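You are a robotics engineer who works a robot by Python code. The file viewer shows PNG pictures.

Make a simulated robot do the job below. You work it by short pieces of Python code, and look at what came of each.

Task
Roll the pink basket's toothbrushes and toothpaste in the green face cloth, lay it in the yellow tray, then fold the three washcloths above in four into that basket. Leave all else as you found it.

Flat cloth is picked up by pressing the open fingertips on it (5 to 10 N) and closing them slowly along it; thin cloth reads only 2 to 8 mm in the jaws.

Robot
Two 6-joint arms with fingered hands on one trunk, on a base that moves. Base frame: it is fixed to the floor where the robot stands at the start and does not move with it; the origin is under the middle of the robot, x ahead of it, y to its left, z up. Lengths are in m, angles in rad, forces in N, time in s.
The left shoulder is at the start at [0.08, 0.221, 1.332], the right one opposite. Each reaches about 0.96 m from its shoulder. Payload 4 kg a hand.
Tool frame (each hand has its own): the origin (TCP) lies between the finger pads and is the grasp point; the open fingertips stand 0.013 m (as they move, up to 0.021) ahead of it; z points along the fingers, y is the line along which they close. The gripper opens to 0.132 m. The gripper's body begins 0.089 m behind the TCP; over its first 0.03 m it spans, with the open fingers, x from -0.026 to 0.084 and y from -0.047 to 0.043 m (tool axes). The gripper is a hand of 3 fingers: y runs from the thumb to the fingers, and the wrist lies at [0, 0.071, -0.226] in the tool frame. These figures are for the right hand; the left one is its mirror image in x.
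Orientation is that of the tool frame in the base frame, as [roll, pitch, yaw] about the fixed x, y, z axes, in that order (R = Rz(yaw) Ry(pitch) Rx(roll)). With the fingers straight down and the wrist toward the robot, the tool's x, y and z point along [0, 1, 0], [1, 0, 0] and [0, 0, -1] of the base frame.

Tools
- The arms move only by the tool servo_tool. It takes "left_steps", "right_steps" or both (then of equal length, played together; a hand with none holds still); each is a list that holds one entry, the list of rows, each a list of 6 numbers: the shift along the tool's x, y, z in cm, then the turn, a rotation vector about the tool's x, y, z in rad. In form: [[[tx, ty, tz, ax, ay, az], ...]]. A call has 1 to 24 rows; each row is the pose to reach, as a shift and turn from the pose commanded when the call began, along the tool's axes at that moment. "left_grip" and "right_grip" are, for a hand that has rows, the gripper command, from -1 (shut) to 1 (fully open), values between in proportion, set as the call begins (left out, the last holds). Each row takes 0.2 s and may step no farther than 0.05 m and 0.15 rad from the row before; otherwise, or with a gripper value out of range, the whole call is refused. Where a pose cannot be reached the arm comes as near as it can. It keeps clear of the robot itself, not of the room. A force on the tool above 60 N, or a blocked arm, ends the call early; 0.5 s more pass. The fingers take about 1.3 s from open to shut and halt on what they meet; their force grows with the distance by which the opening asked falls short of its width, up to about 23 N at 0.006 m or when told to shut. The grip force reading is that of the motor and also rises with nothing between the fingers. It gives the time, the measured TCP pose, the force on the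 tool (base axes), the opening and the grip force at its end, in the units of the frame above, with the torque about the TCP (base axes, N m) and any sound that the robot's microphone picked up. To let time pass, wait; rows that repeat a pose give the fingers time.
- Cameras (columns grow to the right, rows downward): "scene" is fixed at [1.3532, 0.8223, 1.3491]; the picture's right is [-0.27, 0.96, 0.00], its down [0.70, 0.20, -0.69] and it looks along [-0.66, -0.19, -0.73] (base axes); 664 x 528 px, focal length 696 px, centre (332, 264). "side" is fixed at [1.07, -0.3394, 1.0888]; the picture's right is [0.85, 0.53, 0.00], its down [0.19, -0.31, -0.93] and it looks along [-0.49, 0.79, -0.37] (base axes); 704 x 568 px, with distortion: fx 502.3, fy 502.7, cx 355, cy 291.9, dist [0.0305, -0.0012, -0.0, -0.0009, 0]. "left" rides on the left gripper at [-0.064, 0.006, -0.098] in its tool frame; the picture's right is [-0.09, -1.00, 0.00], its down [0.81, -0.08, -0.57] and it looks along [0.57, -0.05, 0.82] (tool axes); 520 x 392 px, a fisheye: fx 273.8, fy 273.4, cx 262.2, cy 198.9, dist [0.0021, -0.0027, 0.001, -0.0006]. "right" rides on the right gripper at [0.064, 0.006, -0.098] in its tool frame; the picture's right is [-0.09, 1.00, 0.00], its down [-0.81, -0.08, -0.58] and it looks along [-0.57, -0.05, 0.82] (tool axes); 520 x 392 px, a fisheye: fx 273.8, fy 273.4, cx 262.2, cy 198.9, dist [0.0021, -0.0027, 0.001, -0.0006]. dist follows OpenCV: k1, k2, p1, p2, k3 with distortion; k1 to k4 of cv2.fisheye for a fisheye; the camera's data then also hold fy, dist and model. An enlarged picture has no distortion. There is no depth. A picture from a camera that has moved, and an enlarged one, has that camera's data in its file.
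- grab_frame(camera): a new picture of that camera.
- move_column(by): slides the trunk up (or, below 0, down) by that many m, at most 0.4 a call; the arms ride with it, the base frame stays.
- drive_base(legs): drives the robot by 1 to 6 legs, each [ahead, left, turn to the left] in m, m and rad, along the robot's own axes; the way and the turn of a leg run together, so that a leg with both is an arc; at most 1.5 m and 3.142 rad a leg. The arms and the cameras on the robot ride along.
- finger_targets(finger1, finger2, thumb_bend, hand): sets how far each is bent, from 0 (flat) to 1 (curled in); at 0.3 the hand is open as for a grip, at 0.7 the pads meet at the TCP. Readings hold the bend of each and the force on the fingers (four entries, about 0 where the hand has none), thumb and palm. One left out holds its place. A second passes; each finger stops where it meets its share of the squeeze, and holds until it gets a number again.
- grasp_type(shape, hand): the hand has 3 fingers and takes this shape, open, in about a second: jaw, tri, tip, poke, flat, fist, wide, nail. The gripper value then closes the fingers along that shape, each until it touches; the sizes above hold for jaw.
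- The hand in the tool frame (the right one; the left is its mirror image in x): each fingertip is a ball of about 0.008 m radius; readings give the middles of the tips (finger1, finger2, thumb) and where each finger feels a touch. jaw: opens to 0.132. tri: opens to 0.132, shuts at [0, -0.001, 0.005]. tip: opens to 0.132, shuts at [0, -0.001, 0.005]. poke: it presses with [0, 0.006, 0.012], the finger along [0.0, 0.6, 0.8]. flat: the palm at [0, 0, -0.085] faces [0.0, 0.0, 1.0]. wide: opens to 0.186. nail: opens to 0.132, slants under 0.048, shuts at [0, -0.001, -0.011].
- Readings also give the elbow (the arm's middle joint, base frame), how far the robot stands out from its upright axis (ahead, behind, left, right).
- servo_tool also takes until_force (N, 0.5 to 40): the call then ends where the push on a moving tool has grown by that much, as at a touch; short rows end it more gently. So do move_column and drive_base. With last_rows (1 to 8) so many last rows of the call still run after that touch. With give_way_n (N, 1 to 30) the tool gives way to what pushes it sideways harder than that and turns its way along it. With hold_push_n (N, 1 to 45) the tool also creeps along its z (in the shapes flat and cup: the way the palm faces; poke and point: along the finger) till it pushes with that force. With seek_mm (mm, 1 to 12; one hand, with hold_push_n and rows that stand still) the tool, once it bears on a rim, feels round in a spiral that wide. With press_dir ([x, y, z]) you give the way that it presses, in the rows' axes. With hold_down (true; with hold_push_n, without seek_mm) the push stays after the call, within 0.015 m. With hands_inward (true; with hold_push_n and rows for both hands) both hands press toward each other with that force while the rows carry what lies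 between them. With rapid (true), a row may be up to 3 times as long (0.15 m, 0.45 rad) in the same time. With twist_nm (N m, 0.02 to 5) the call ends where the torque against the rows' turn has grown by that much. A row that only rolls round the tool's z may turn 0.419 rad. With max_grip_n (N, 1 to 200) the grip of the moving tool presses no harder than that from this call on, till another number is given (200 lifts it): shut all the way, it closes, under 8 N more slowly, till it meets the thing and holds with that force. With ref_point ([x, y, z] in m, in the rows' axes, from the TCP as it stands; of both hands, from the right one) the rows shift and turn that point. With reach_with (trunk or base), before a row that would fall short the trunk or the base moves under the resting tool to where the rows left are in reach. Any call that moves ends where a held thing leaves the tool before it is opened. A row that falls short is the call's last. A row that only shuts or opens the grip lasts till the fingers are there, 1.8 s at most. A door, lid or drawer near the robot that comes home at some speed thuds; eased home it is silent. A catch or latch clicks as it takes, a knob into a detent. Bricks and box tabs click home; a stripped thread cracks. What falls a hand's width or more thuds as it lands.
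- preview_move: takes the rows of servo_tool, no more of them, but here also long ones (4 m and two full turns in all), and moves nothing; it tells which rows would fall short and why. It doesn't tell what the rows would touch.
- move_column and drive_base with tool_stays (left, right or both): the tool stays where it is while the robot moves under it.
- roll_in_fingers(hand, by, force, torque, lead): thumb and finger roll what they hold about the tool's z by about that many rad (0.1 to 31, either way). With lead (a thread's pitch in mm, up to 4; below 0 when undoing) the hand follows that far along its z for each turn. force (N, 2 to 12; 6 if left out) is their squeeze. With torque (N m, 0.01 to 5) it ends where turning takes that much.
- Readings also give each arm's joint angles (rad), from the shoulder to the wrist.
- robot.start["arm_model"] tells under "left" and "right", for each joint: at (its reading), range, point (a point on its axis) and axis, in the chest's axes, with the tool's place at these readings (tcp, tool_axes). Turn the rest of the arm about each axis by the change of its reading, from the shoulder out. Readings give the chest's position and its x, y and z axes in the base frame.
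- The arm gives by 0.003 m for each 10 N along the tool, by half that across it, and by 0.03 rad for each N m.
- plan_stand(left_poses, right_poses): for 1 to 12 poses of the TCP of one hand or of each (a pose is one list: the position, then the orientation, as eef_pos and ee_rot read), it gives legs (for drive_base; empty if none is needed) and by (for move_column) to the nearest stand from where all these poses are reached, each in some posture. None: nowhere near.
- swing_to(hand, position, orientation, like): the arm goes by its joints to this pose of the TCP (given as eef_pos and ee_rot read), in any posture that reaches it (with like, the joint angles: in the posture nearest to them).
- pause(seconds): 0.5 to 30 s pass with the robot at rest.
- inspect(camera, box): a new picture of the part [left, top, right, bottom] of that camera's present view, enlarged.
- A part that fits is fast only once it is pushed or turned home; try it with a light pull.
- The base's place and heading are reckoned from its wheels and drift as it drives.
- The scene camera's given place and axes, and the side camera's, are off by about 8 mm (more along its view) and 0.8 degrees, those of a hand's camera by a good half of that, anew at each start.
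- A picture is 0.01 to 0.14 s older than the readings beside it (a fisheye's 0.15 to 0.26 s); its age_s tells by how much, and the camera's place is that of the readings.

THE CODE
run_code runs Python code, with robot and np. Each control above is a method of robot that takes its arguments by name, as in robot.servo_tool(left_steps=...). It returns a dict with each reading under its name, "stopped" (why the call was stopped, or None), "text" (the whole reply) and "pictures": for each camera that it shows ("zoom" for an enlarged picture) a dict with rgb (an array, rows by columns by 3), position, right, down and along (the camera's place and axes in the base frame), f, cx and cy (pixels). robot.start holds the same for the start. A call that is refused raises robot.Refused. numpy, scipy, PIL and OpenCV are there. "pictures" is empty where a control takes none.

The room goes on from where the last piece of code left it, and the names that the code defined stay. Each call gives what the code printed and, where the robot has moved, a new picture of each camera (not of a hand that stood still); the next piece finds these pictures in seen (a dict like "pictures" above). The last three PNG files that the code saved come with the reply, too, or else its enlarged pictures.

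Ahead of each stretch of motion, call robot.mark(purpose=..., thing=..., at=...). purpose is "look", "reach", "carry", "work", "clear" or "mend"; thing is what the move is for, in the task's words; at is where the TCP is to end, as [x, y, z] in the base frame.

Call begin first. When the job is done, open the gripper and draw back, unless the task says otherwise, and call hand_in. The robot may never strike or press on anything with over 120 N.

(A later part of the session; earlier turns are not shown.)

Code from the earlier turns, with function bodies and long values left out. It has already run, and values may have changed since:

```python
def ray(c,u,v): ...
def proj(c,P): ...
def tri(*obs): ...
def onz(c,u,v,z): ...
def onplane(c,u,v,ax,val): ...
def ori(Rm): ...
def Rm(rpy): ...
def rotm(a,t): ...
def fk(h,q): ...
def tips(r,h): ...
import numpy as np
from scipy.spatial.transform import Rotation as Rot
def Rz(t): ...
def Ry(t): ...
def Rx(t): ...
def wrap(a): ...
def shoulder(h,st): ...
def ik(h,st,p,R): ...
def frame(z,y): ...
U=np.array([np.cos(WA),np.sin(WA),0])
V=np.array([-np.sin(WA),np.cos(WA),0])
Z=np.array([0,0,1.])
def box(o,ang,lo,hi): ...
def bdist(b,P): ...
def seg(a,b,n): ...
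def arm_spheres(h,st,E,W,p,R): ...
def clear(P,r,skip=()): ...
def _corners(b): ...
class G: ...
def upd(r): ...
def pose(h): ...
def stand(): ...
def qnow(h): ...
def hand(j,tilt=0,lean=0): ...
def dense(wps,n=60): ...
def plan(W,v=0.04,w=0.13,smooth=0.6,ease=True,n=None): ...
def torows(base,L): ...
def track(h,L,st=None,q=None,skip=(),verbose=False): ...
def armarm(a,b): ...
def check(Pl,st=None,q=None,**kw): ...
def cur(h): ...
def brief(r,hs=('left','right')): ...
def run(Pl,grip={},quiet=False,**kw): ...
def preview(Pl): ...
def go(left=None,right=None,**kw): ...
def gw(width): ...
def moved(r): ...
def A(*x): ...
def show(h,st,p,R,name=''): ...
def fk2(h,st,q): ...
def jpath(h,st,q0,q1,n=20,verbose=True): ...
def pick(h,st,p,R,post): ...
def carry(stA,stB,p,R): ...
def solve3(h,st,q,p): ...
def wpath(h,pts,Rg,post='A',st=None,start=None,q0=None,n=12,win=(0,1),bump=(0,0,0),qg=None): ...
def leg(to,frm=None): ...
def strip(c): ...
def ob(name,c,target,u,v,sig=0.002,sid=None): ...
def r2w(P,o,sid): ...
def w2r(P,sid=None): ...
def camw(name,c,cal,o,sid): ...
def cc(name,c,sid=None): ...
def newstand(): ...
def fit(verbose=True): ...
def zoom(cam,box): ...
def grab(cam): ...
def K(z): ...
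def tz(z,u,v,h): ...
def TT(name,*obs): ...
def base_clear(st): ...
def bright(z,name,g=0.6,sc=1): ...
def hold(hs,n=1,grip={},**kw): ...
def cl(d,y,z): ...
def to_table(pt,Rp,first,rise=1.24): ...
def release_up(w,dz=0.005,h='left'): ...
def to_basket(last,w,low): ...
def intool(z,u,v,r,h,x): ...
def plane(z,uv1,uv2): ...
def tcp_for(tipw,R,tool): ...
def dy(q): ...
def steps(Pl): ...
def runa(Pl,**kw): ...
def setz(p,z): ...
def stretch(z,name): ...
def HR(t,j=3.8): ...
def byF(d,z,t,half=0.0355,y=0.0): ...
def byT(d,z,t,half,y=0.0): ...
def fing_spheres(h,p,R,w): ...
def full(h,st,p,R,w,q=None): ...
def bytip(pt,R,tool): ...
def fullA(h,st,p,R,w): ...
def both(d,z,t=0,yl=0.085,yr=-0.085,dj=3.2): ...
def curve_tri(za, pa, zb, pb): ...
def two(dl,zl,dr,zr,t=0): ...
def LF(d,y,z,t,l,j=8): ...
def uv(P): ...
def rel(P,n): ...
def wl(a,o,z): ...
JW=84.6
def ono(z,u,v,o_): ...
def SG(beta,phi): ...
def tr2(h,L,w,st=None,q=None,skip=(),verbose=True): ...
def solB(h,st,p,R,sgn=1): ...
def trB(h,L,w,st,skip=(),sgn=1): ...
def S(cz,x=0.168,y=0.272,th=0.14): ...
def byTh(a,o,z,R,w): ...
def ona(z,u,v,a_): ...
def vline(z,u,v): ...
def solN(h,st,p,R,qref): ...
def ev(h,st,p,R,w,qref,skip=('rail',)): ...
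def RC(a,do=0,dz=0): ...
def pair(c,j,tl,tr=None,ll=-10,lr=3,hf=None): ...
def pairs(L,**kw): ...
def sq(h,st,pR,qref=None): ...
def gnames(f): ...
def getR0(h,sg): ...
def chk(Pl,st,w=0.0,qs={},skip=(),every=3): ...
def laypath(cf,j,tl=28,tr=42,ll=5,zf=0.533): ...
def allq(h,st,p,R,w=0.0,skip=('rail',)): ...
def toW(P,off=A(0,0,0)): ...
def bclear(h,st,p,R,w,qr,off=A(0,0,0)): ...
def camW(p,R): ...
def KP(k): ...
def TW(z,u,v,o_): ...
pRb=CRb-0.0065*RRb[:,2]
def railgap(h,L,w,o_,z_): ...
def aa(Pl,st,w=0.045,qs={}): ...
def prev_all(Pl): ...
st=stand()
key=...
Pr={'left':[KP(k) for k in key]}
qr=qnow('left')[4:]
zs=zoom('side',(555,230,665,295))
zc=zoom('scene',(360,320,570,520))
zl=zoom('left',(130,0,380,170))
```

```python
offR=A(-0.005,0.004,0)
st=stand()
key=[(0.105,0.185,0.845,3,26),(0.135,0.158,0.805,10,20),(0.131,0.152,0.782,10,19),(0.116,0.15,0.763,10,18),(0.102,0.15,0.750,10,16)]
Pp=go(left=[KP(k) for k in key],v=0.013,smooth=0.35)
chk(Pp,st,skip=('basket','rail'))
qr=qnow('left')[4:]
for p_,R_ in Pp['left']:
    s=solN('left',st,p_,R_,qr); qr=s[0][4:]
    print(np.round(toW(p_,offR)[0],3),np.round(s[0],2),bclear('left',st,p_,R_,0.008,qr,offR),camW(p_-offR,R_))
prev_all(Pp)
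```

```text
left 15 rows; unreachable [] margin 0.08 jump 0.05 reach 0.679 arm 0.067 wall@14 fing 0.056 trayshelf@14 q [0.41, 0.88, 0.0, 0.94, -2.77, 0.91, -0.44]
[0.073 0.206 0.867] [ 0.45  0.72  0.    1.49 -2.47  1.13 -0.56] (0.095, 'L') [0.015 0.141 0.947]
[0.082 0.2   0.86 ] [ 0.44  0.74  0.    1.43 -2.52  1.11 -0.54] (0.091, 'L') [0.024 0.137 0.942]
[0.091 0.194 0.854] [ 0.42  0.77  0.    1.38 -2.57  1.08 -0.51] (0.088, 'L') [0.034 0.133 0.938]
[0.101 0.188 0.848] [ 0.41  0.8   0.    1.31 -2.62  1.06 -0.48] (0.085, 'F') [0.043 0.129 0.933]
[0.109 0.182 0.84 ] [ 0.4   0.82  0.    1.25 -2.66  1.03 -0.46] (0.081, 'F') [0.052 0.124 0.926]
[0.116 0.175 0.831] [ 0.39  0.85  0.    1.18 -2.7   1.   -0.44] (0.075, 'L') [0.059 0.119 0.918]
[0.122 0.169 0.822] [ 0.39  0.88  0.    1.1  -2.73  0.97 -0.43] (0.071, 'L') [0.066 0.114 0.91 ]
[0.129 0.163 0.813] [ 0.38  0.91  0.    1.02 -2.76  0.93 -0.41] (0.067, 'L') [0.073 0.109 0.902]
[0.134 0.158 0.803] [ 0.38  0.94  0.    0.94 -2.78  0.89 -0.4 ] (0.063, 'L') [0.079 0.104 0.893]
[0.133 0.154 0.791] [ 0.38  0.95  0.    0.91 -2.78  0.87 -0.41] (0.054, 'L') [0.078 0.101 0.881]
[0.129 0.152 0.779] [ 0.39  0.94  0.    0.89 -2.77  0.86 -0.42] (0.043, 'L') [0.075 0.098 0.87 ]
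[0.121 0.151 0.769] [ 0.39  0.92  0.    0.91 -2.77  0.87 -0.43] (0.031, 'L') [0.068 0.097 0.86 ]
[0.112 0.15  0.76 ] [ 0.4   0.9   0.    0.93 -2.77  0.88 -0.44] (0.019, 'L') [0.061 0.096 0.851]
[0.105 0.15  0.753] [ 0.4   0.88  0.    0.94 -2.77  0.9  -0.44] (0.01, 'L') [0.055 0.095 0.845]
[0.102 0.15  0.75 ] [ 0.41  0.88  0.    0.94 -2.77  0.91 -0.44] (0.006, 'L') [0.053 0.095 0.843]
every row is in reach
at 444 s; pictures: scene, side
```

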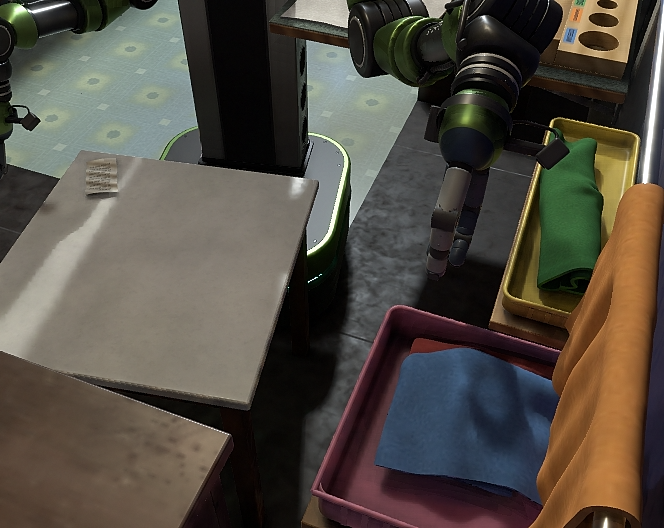

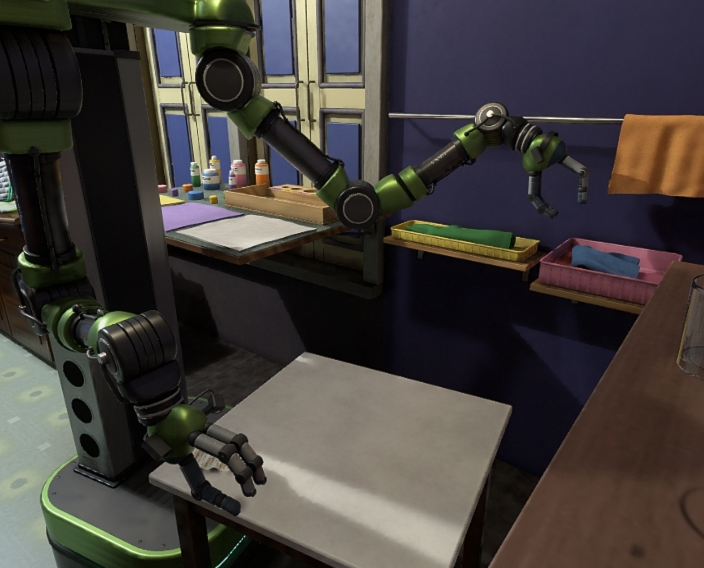

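```python
key=[(0.11,0.185,0.843,-2,26),(0.142,0.158,0.803,2,20),(0.139,0.152,0.779,2,18),(0.125,0.15,0.762,2,16),(0.111,0.15,0.748,2,14)]
Pp=go(left=[KP(k) for k in key],v=0.013,smooth=0.35)
chk(Pp,st,skip=('basket','rail'))
qr=qnow('left')[4:]
print([bclear('left',st,p_,R_,0.008,qr,offR) for p_,R_ in Pp['left'][-4:]])
if prev_all(Pp):
    robot.mark(purpose='work',thing='blue washcloth',at=[float(x) for x in Pp['left'][-1][0]])
    run(Pp,grip={'left':gw(0.006)})
    zs=zoom('side',(540,215,680,300)); bright(zs,'b_side.png',0.5,1.4)
    zc=zoom('scene',(360,310,570,520)); bright(zc,'b_scene.png',0.5,1.5)
    zl=grab('left'); bright(zl,'b_left.png',0.5,2)
```

```text
left 16 rows; unreachable [] margin 0.23 jump 0.04 reach 0.697 arm 0.060 wall@15 fing 0.066 trayshelf@15 q [0.42, 0.97, 0.0, 0.77, -2.63, 0.93, -0.63]
[(0.037, 'L'), (0.026, 'L'), (0.017, 'L'), (0.013, 'L')]
every row is in reach
  left miss [ 0.0008 -0.0007  0.0015] 0.007
t 447.9 stopped: None chest [0.1655, 0.2785, 1.1093]
  left [0.9222, 0.8555, 0.7495] F [1.8, -0.8, 5.0] w 0.0056 g 0.0 q [0.421, 0.972, 0.0, 0.771, -2.625, 0.927, -0.637]
  | left joints allow a turn about the tool's z of: [0.524, -0.175]
  | stops so far: 1
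at 448 s; pictures: scene, left, side, b_side.png, b_scene.png, b_left.png
```

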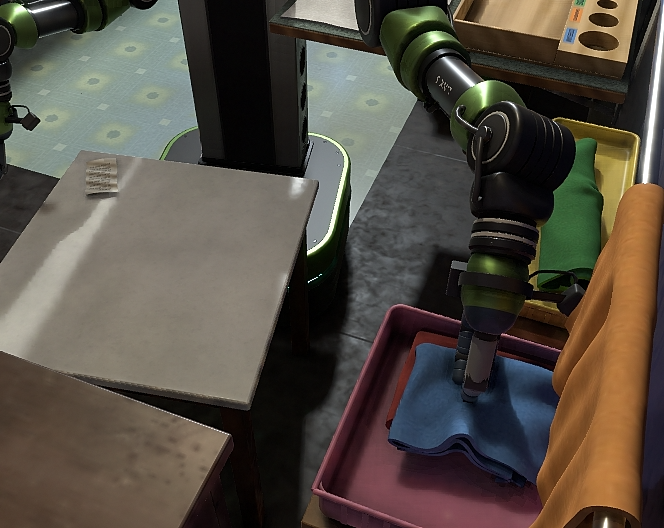

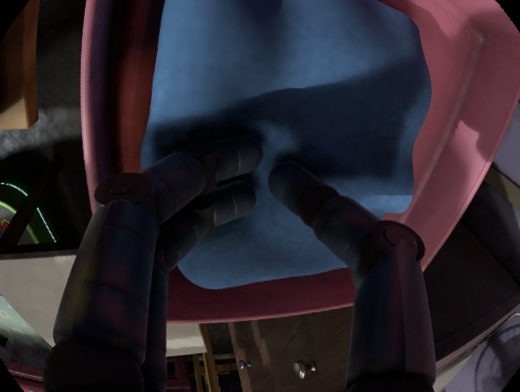

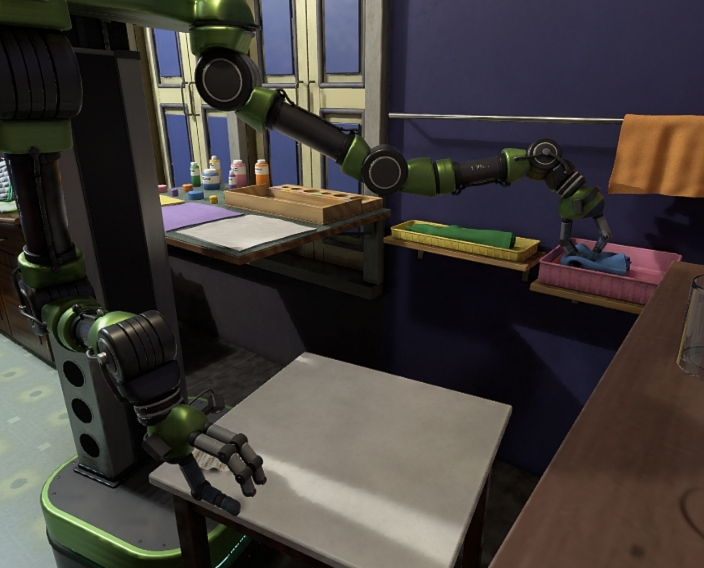

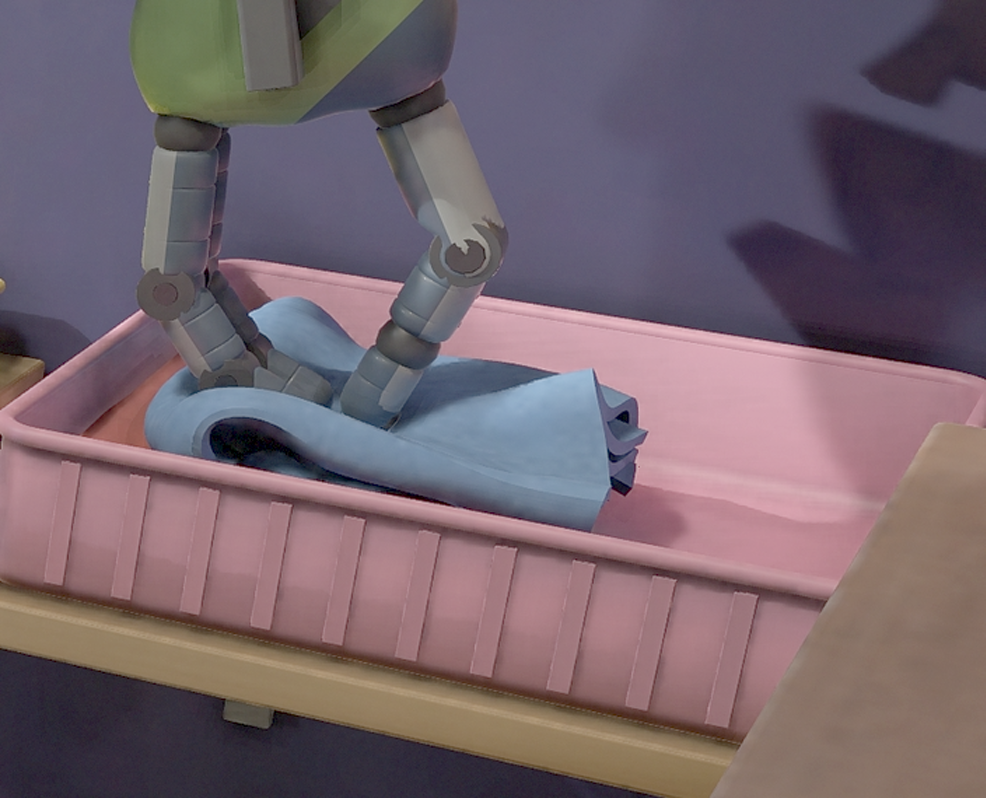

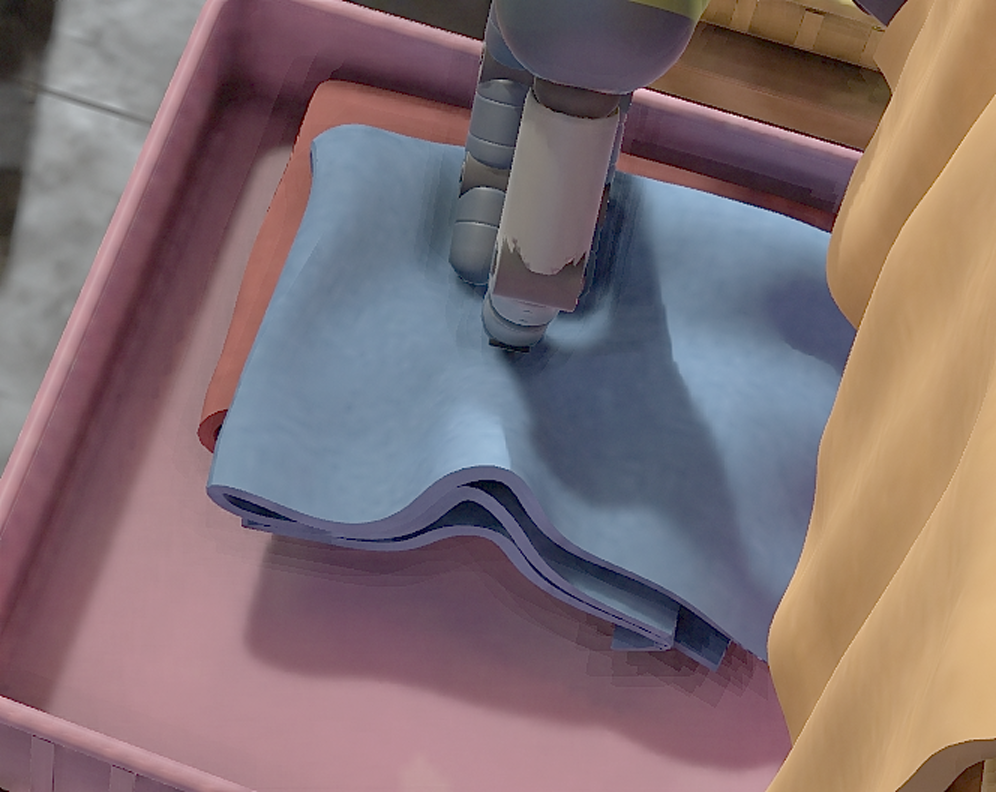

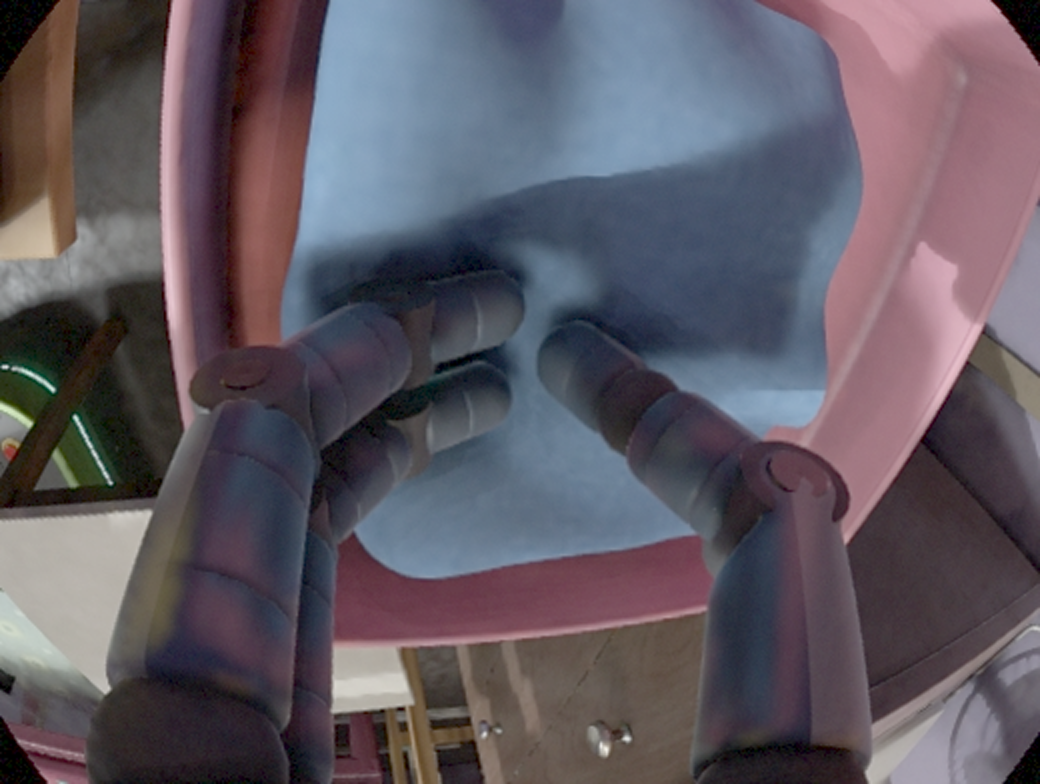

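```python
key=[(0.111,0.15,0.764,2,15),(0.105,0.156,0.795,1,19),(0.088,0.178,0.835,-2,25),(0.075,0.205,0.868,-3,31)]
Pr=go(left=[KP(k) for k in key],v=0.02)
chk(Pr,st,w=0.02,skip=('basket','rail'))
print([camW(p_-offR,R_).tolist() for p_,R_ in Pr['left']])
robot.mark(purpose='clear',thing='blue washcloth',at=[float(x) for x in Pr['left'][-1][0]])
run(Pr)
zs=zoom('side',(540,215,680,300)); bright(zs,'b_side.png',0.5,1.4)
zc=zoom('scene',(360,310,570,520)); bright(zc,'b_scene.png',0.5,1.5)
zl=grab('left'); bright(zl,'b_left.png',0.5,2)
```

```text
left 9 rows; unreachable [] margin 0.23 jump 0.04 reach 0.689 arm 0.060 wall@0 fing 0.065 trayshelf@0 q [0.45, 0.72, 0.0, 1.48, -2.49, 1.13, -0.54]
[[0.072, 0.089, 0.85], [0.067, 0.091, 0.868], [0.06, 0.095, 0.884], [0.052, 0.102, 0.898], [0.043, 0.11, 0.912], [0.035, 0.119, 0.924], [0.026, 0.129, 0.936], [0.02, 0.138, 0.945], [0.017, 0.141, 0.949]]
  left miss [-0.0003  0.0002 -0.0005] 0.007
t 450.2 stopped: None chest [0.1656, 0.2789, 1.1092]
  left [0.8801, 0.8051, 0.8675] F [0.3, 0.6, 0.4] w 0.006 g 0.0 q [0.449, 0.724, 0.0, 1.48, -2.487, 1.127, -0.539]
  | left joints allow a turn about the tool's z of: [1.745, -0.349]
  | stops so far: 1
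at 450 s; pictures: scene, left, side, b_side.png, b_scene.png, b_left.png
```

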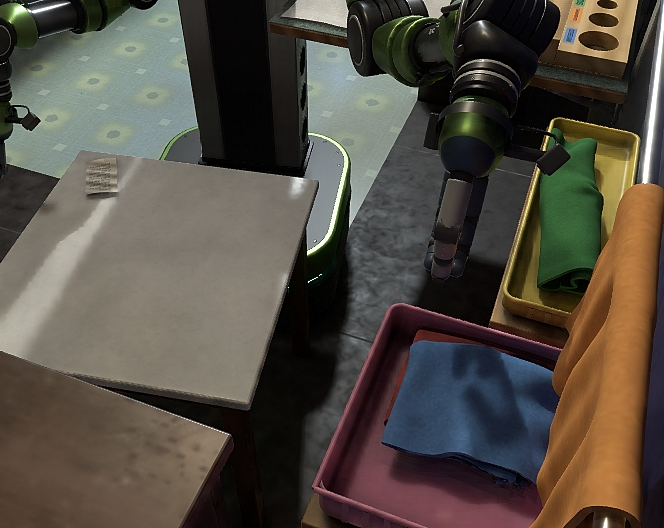

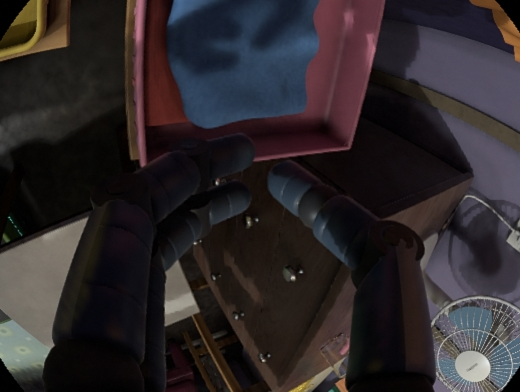

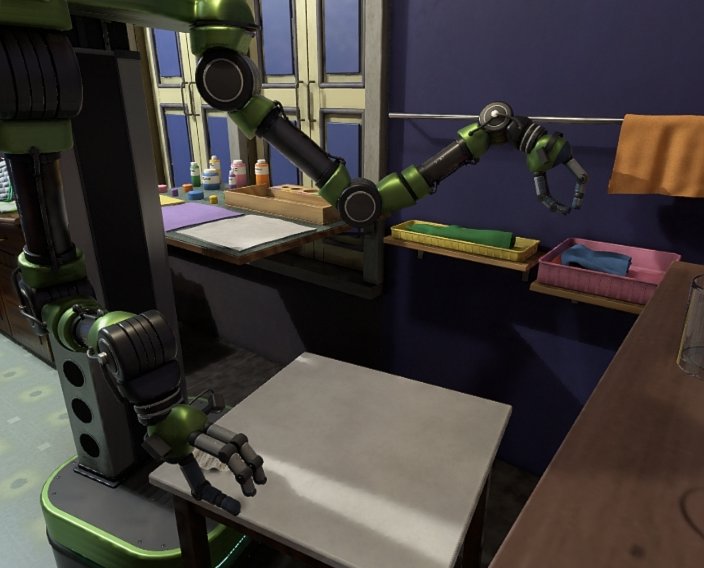

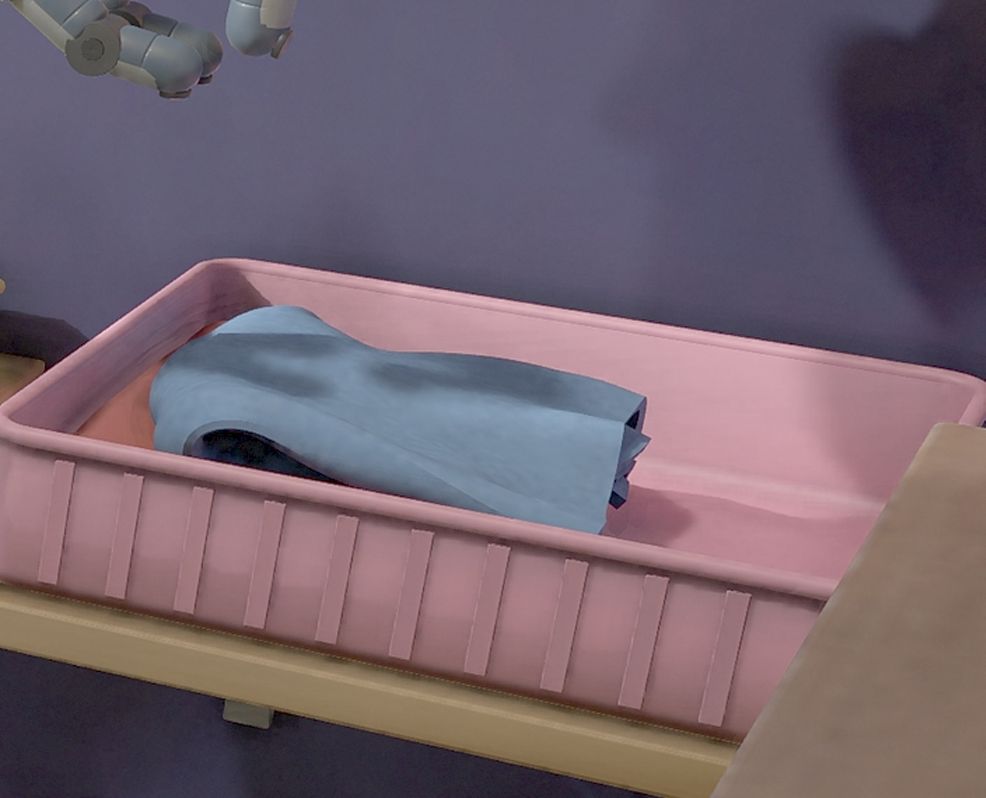

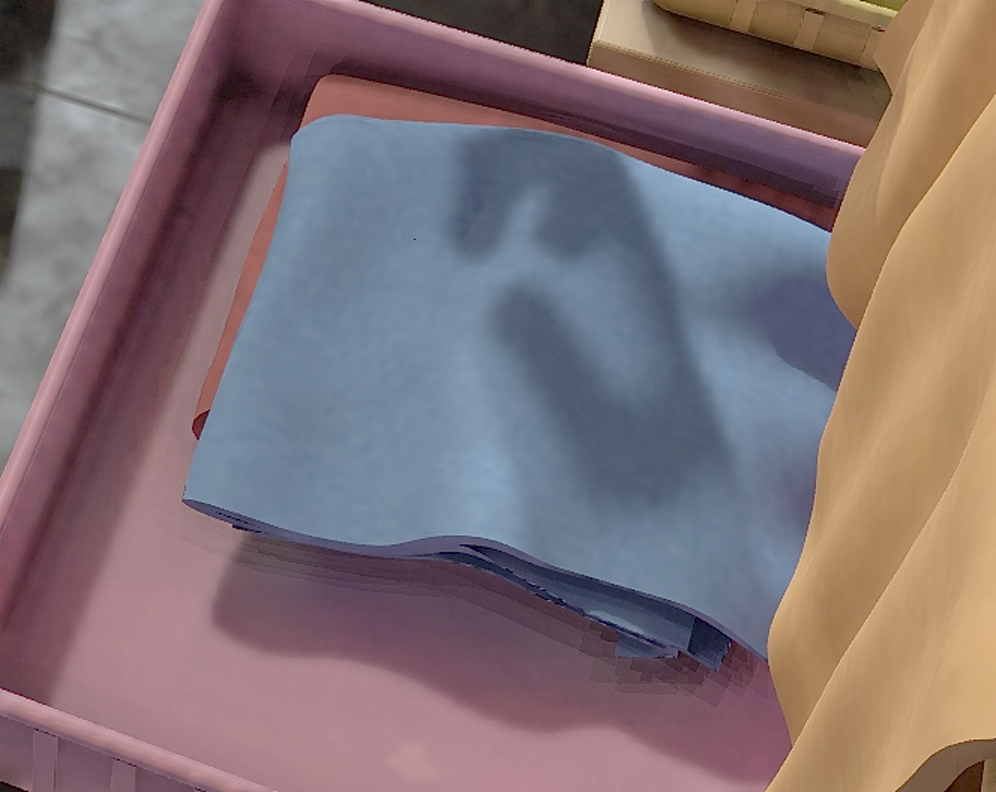

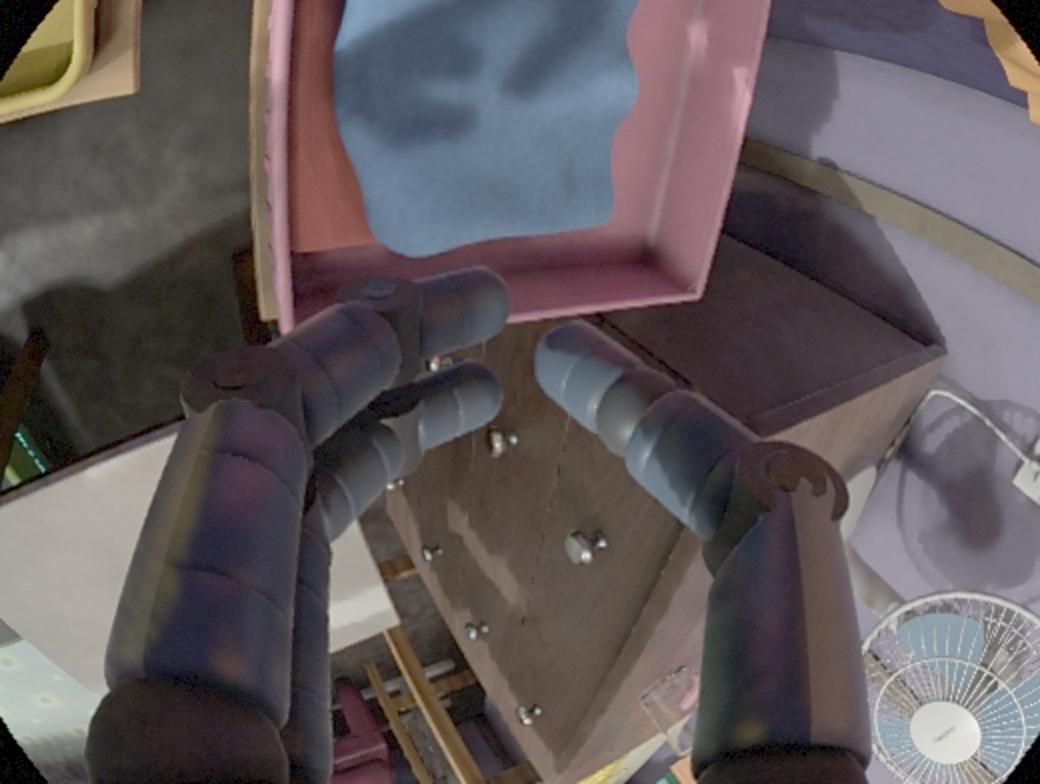

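```python
zs=zoom('side',(590,95,704,215)); bright(zs,'b_side.png',0.6,1.3)
s_=stand()[:3]+(1.25,)
for t_,l_ in ((34,-19),(30,-25),(34,-25),(26,-30),(30,-30),(38,-22)):
    R_=hand(JW,t_,l_)
    print(t_,l_,[allq('left',s_,wl(a_,0.07,1.029)+offR-0.0065*R_[:,2],R_)[:1] for a_ in (0.148,0.0,-0.134)])
```

```text
34 -19 [[], ['q[0.33, 0.77, 1.41, -0.96, -1.25, -2.03] m0.76 d0.596 c0.089 wall'], ['q[0.47, 0.53, 1.87, -0.79, -1.3, -2.28] m0.69 d0.487 c0.089 wall']]
30 -25 [['q[0.25, 1.22, 0.53, -1.1, -1.06, -1.51] m0.49 d0.712 c0.082 wall'], ['q[0.36, 0.75, 1.47, -0.85, -1.25, -2.0] m0.76 d0.584 c0.082 wall'], ['q[0.52, 0.52, 1.91, -0.67, -1.32, -2.24] m0.66 d0.478 c0.082 wall']]
34 -25 [['q[0.23, 1.21, 0.51, -1.2, -1.08, -1.44] m0.47 d0.713 c0.089 wall'], ['q[0.34, 0.73, 1.47, -0.94, -1.22, -1.95] m0.79 d0.584 c0.089 wall'], ['q[0.49, 0.5, 1.91, -0.76, -1.27, -2.2] m0.66 d0.477 c0.089 wall']]
26 -30 [['q[0.28, 1.14, 0.69, -0.96, -1.05, -1.57] m0.66 d0.700 c0.075 wall'], ['q[0.4, 0.74, 1.51, -0.73, -1.25, -1.99] m0.76 d0.575 c0.075 wall'], ['q[0.57, 0.52, 1.93, -0.55, -1.34, -2.21] m0.64 d0.472 c0.075 wall']]
30 -30 [['q[0.26, 1.13, 0.68, -1.06, -1.06, -1.5] m0.65 d0.701 c0.082 wall'], ['q[0.38, 0.72, 1.51, -0.82, -1.22, -1.94] m0.79 d0.574 c0.082 wall'], ['q[0.54, 0.49, 1.94, -0.64, -1.29, -2.17] m0.63 d0.470 c0.082 wall']]
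38 -22 [[], ['q[0.32, 0.73, 1.43, -1.04, -1.21, -1.94] m0.80 d0.591 c0.096 wall'], ['q[0.46, 0.49, 1.89, -0.86, -1.24, -2.19] m0.67 d0.482 c0.096 wall']]
at 450 s; pictures: b_side.png
```

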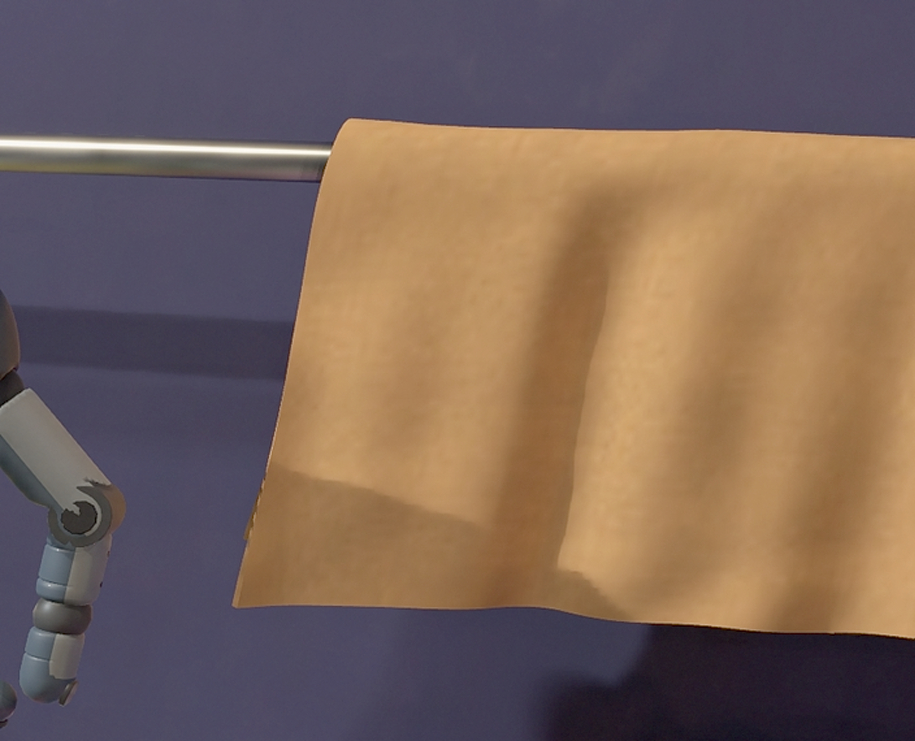

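```python
RLs=hand(JW,28,-30)
CLs=wl(0.147,0.068,1.030)+offR+A(0,0,-0.0013)
pLs=CLs-0.0055*RLs[:,2]
robot.mark(purpose='reach',thing='orange washcloth',at=[float(x) for x in pLs])
moved(robot.move_column(by=1.25-stand()[3]))
st=stand(); stBl=(0.166,0.278,1.03,1.25)
gR=carry(stBl,st,pRb-V*0.14+Z*0.05,hand(JW+180,-63,14))
phov=pLs-0.05*RLs[:,2]
sg_=solN('left',st,phov,RLs,[-1.0,-1.1,-1.6]); print(sg_[0],uv(phov))
pl,Rl=cur('left'); pr,Rr=cur('right')
Lw=wpath('left',[wl(0.10,0.165,1.075),phov],RLs,n=22,qg=sg_[0])
Pr=plan({'right':[(pr,Rr),(A(0.79,0.035,0.88),hand(188,-62,6)),gR]},n=len(Lw))
Pl={'left':Lw,'right':Pr['right']}
print(steps(Pl)); chk(Pl,st,w=0.045); print(min(aa(Pl,st)[0])); prev_all(Pl)
print(railgap('left',Lw,0.045,0.066,1.029)); print([camW(p_-offR,R_).tolist() for p_,R_ in Lw[::3]])
```

```text
t 452.6 stopped: None chest [0.1662, 0.2796, 1.2493]
  left [0.8807, 0.8046, 1.0065] F [-0.1, -0.4, 0.0] w 0.006 g 0.1 q [0.449, 0.724, 0.0, 1.48, -2.487, 1.129, -0.539]
  right [0.6612, 0.0312, 0.7398] F [0.5, 0.3, 0.3] w 0.045 g 0.0 q [0.342, -0.344, 0.0, 2.143, 0.08, -1.527, -0.363]
  | stops so far: 1
[0.1591, 0.2786, 0.118]
[ 0.255   1.0467  0.      0.9896 -0.9332 -1.1846 -1.724 ] [0.1171 0.0905 1.0711]
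[np.float64(0.02324978989824003), 0.16400148634720704]
left 22 rows; unreachable [] margin 0.45 jump 0.11 reach 0.667 arm 0.053 rail@8 fing 0.029 rail@21 q [0.26, 1.05, 0.0, 0.99, -0.93, -1.18, -1.72]
right 22 rows; unreachable [] margin 0.06 jump 0.04 reach 0.566 arm 0.105 rack@21 fing 0.160 rack@21 q [0.25, 0.82, 0.0, 1.55, 0.08, -1.91, -0.7]
(0.331, 0, 1)
every row is in reach
[0.101, 0.1, 0.099, 0.096, 0.093, 0.09, 0.087, 0.085, 0.083, 0.08, 0.078, 0.075, 0.072, 0.069, 0.065, 0.061, 0.056, 0.051, 0.044, 0.038, 0.033, 0.029]
[[0.01, 0.142, 1.09], [-0.005, 0.143, 1.092], [-0.012, 0.144, 1.087], [-0.013, 0.149, 1.075], [-0.009, 0.158, 1.063], [-0.002, 0.164, 1.062], [0.008, 0.163, 1.076], [0.023, 0.145, 1.111]]
at 453 s; pictures: scene, right, left, side
```

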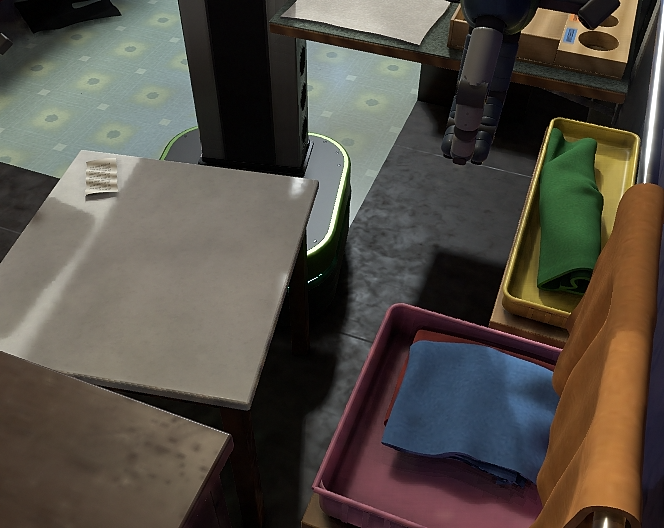

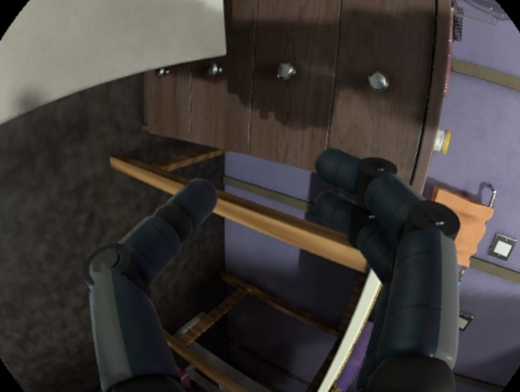

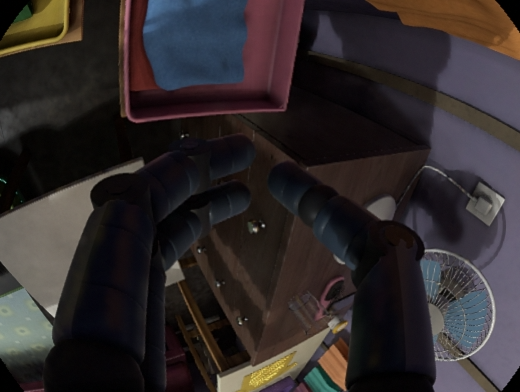

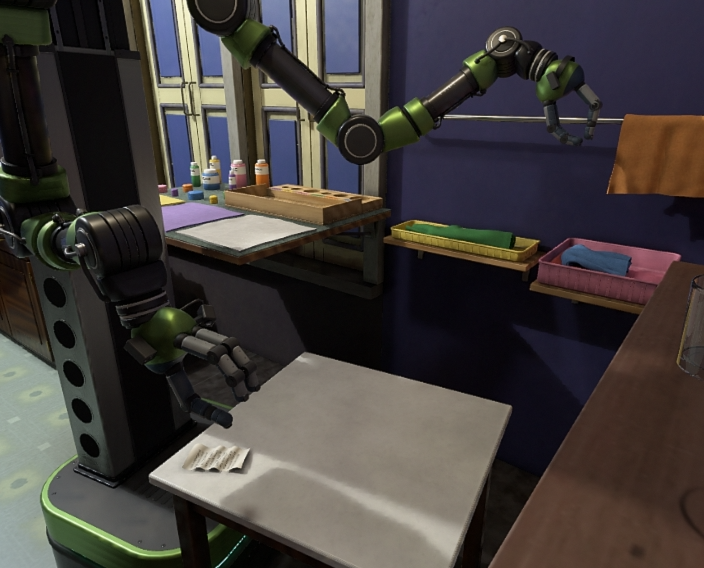

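```python
def resample(start,L,n,ease=True):
    P=[start]+list(L)
    d=np.array([max(np.linalg.norm(b[0]-a[0])/0.04,Rot.from_matrix(a[1].T@b[1]).magnitude()/0.13) for a,b in zip(P[:-1],P[1:])])
    s=np.r_[0,np.cumsum(d)]
    w=np.ones(n)
    if ease: w[0]=0.55; w[-1]=0.45; w[-2]=0.85
    t=np.cumsum(w)/w.sum()*s[-1]
    return [P[int(np.argmin(np.abs(s-x)))] for x in t]
Ld=wpath('left',[wl(0.10,0.165,1.075),phov],RLs,n=400,qg=sg_[0])
Lw=resample(cur('left'),Ld,23)
Pr=plan({'right':[(pr,Rr),(A(0.79,0.035,0.88),hand(188,-62,6)),gR]},n=len(Lw))
Pl={'left':Lw,'right':Pr['right']}
print(steps(Pl)); chk(Pl,st,w=0.045)
if steps(Pl)[1]<0.148 and prev_all(Pl):
    run(Pl,grip={'left':gw(0.045),'right':gw(0.045)})
    zs=zoom('side',(560,50,704,215)); bright(zs,'b_side.png',0.6,1.3)
    zc=zoom('scene',(540,60,664,300)); bright(zc,'b_scene.png',0.6,1.5)
    zl=grab('left'); bright(zl,'b_left.png',0.55,2)
    print(np.round([uv(t) for t in tips(G.r,'left')],4))
```

```text
[np.float64(0.02217341073628456), 0.10735825438106301]
left 23 rows; unreachable [] margin 0.41 jump 0.13 reach 0.667 arm 0.054 rail@8 fing 0.029 rail@22 q [0.26, 1.05, 0.0, 0.99, -0.93, -1.18, -1.72]
right 23 rows; unreachable [] margin 0.06 jump 0.04 reach 0.566 arm 0.105 rack@22 fing 0.160 rack@22 q [0.25, 0.82, 0.0, 1.55, 0.08, -1.91, -0.7]
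every row is in reach
  left miss [-0.      0.0007  0.0024] 0.006
  right miss [ 0.0005 -0.0055  0.0014] 0.004
t 457.6 stopped: None chest [0.1687, 0.2801, 1.2499]
  left [0.9381, 0.9115, 1.0735] F [-0.5, 0.0, -0.3] w 0.0447 g 0.2 q [0.258, 1.042, 0.0, 1.012, -0.925, -1.185, -1.735]
  right [0.9967, 0.0459, 1.0825] F [1.1, -0.2, -0.4] w 0.045 g 0.1 q [0.258, 0.824, 0.0, 1.557, 0.094, -1.916, -0.7]
  | left joints allow a turn about the tool's z of: [0.873, -1.047]
  | right joints allow a turn about the tool's z of: [0.524, -2.269]
  | stops so far: 1
[[0.1158 0.1141 1.0514]
 [0.1372 0.114  1.0634]
 [0.1118 0.0607 1.0832]]
at 458 s; pictures: scene, right, left, side, b_side.png, b_scene.png, b_left.png
```

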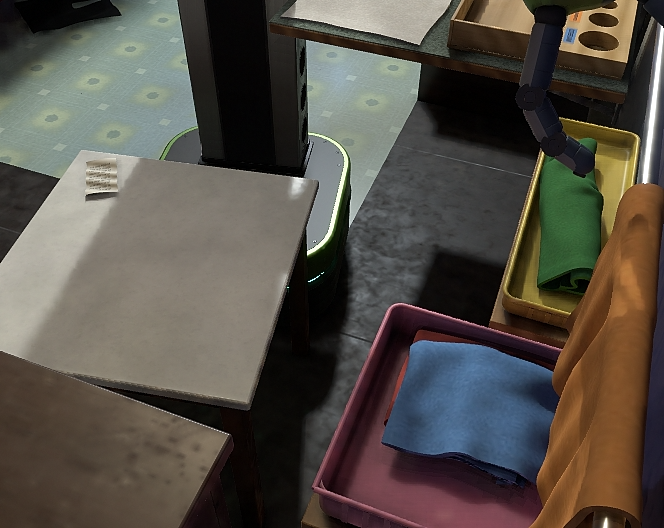

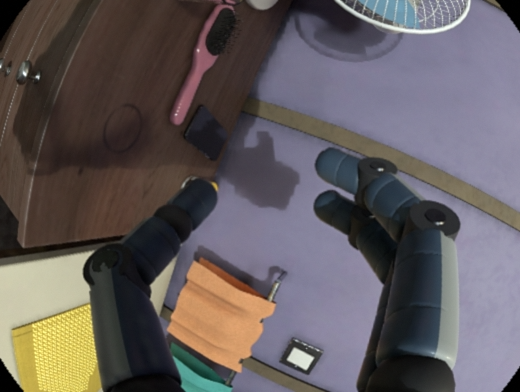

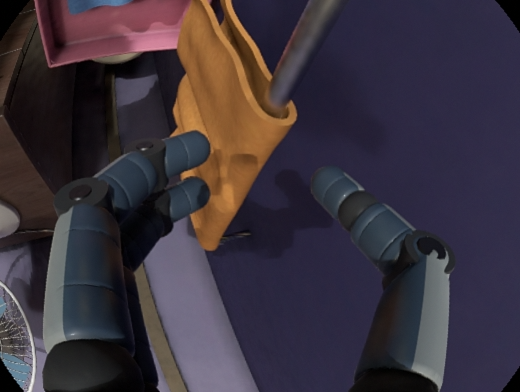

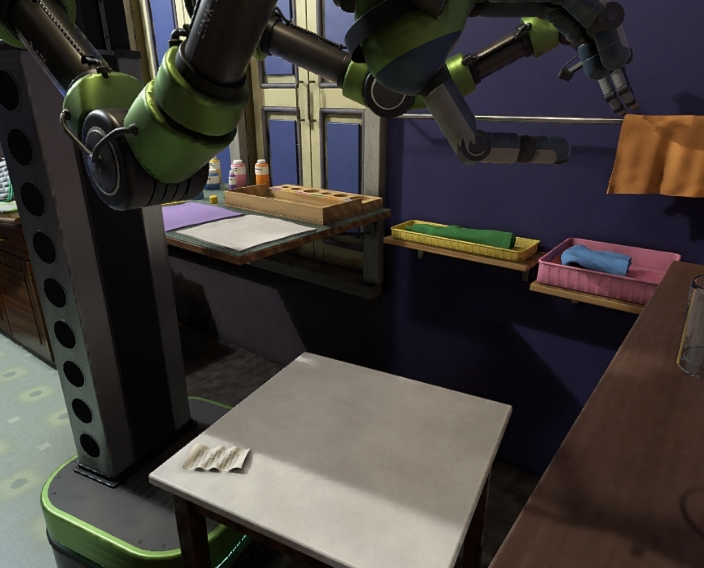

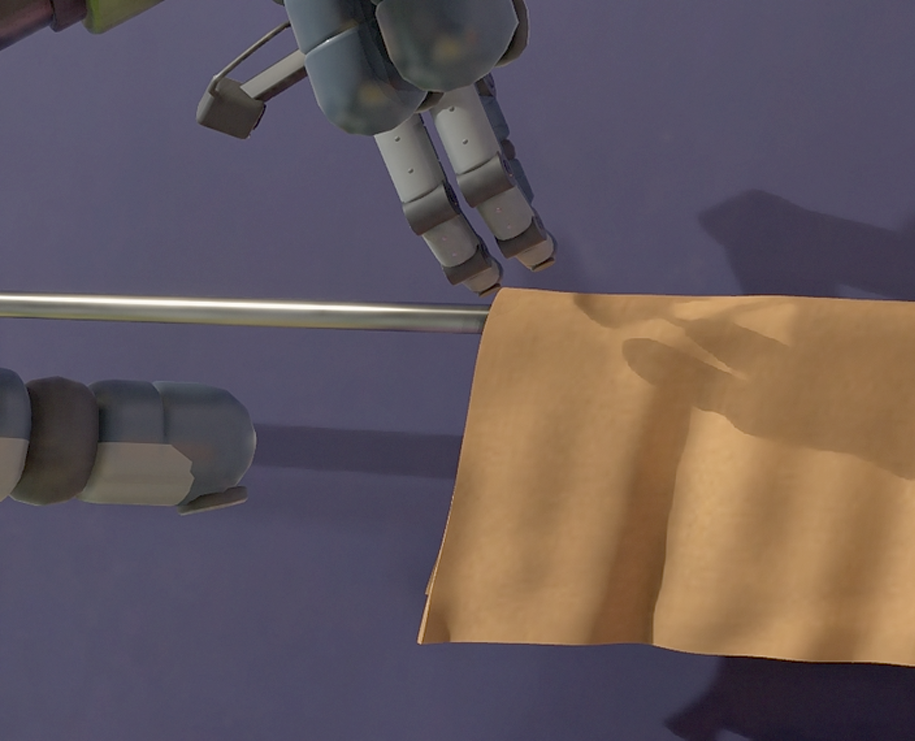

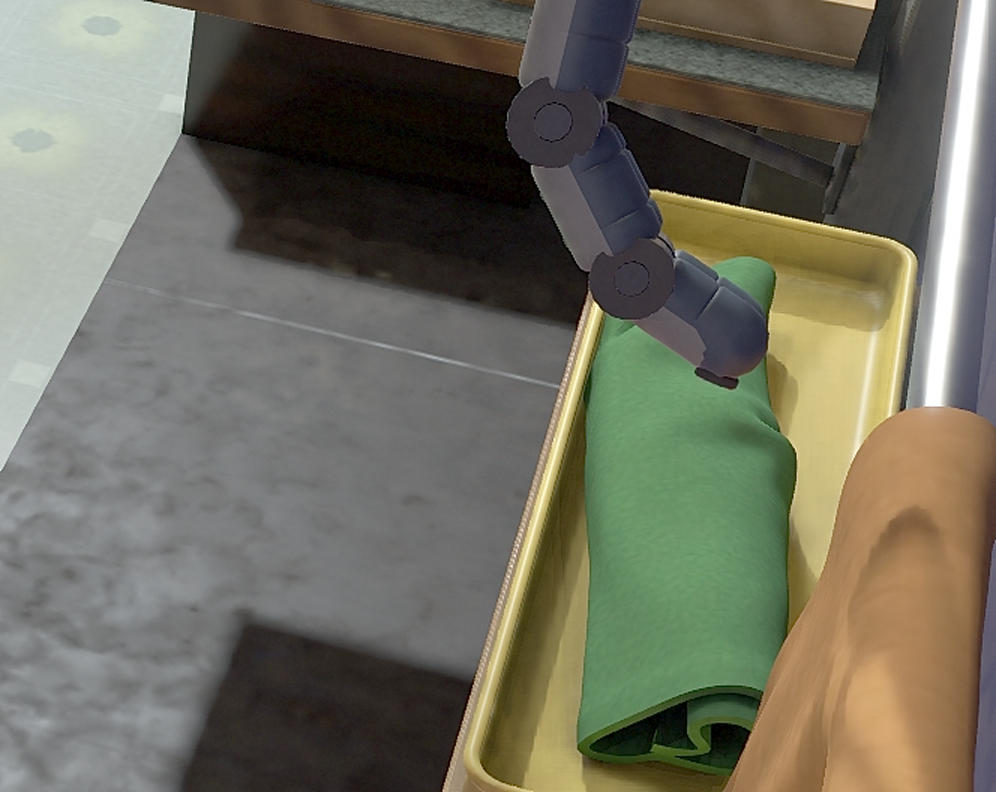

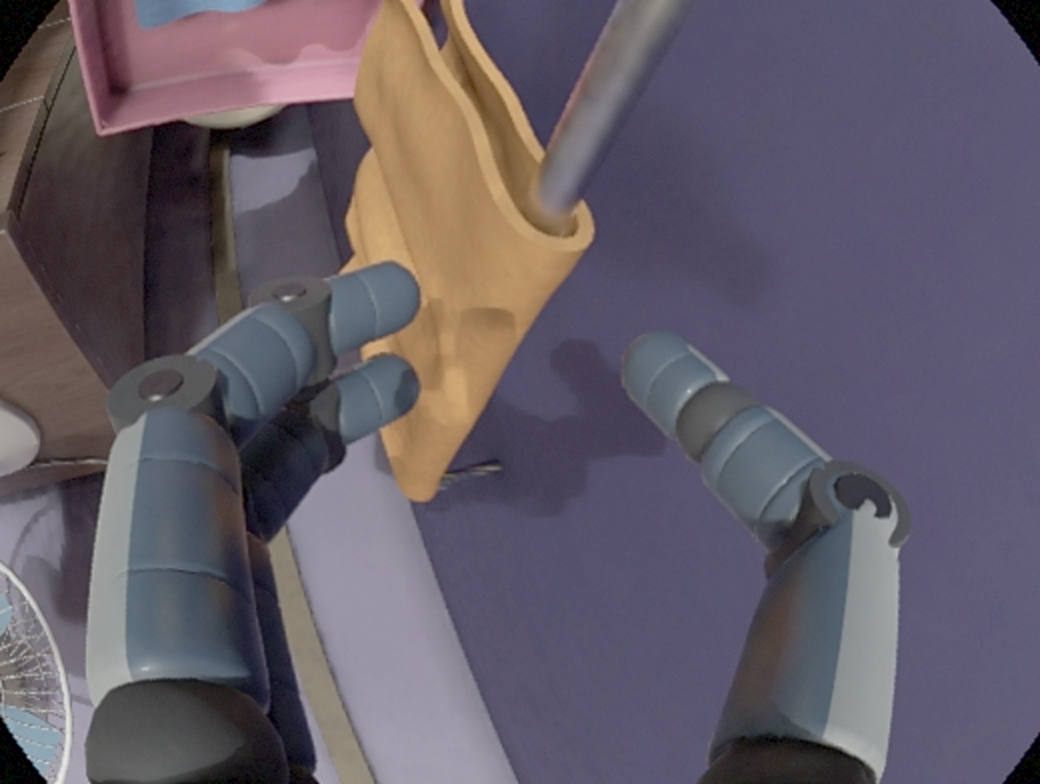

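```python
tp=tips(G.r,'left')
P_=TT('f2',(zs,534/1.3,243/1.3),(zc,732/1.5,335/1.5)); print(uv(P_),uv(tp[1]),uv(tp[1])-uv(P_))
for nm,(u,v) in (('rail@cloth',(556,212)),('rail far',(652,5)),('mid',(600,110))):
    print(nm,[np.round(uv(onz(zl,u/2,v/2,h_)),4).tolist() for h_ in (1.028,1.031)])
for nm,(u,v,o_) in dict(TL=(500,289,0.068),rail=(470,319,0.068),railL=(50,305,0.068)).items(): print(nm,TW(zs,u/1.3,v/1.3,o_))
print('scene rail',[uv(tz(zc,940/1.5,380/1.5,h_)) for h_ in (1.029,1.031)],[uv(tz(zc,978/1.5,20/1.5,h_)) for h_ in (1.029,1.031)])
def handP(j,t,l):
    R_=hand(j,t,0); best=None
    zt=hand(j,t,l)[:,2]
    return max((R_@Ry(np.radians(s*l)) for s in (1,-1)),key=lambda M:M[:,2]@zt)
for t_,l_ in ((30,-22),(30,-25),(34,-25),(26,-26)):
    R_=handP(JW,t_,l_); print(t_,l_,np.round(R_[:,1]@U,3),allq('left',st,CLs-0.0055*R_[:,2],R_)[:1])
```

```text
f2 [0.9592 0.8833 1.0658] 0.0002
[0.1407 0.116  1.0658] [0.1372 0.114  1.0634] [-0.0035 -0.002  -0.0024]
rail@cloth [[0.1147, 0.0637, 1.028], [0.1113, 0.0665, 1.031]]
rail far [[0.0512, 0.0678, 1.028], [0.0501, 0.0705, 1.031]]
mid [[0.0797, 0.0667, 1.028], [0.0775, 0.0693, 1.031]]
TL [0.121, 0.068, 1.045]
rail [0.111, 0.068, 1.031]
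railL [-0.093, 0.068, 1.031]
scene rail [array([0.0894, 0.0684, 1.029 ]), array([0.0921, 0.0689, 1.031 ])] [array([-0.0682,  0.0698,  1.029 ]), array([-0.0645,  0.0703,  1.031 ])]
30 -22 -0.0 ['q[0.27, 1.14, 0.69, -0.97, -0.95, -1.81] m0.66 d0.700 c0.075 wall']
30 -25 -0.0 ['q[0.29, 1.09, 0.78, -0.93, -0.92, -1.83] m0.74 d0.692 c0.074 wall']
34 -25 -0.0 ['q[0.27, 1.06, 0.81, -1.01, -0.9, -1.79] m0.77 d0.689 c0.081 wall']
26 -26 -0.0 ['q[0.3, 1.11, 0.76, -0.84, -0.94, -1.86] m0.73 d0.694 c0.067 wall']
at 458 s; pictures: none, as the robot has not moved
```

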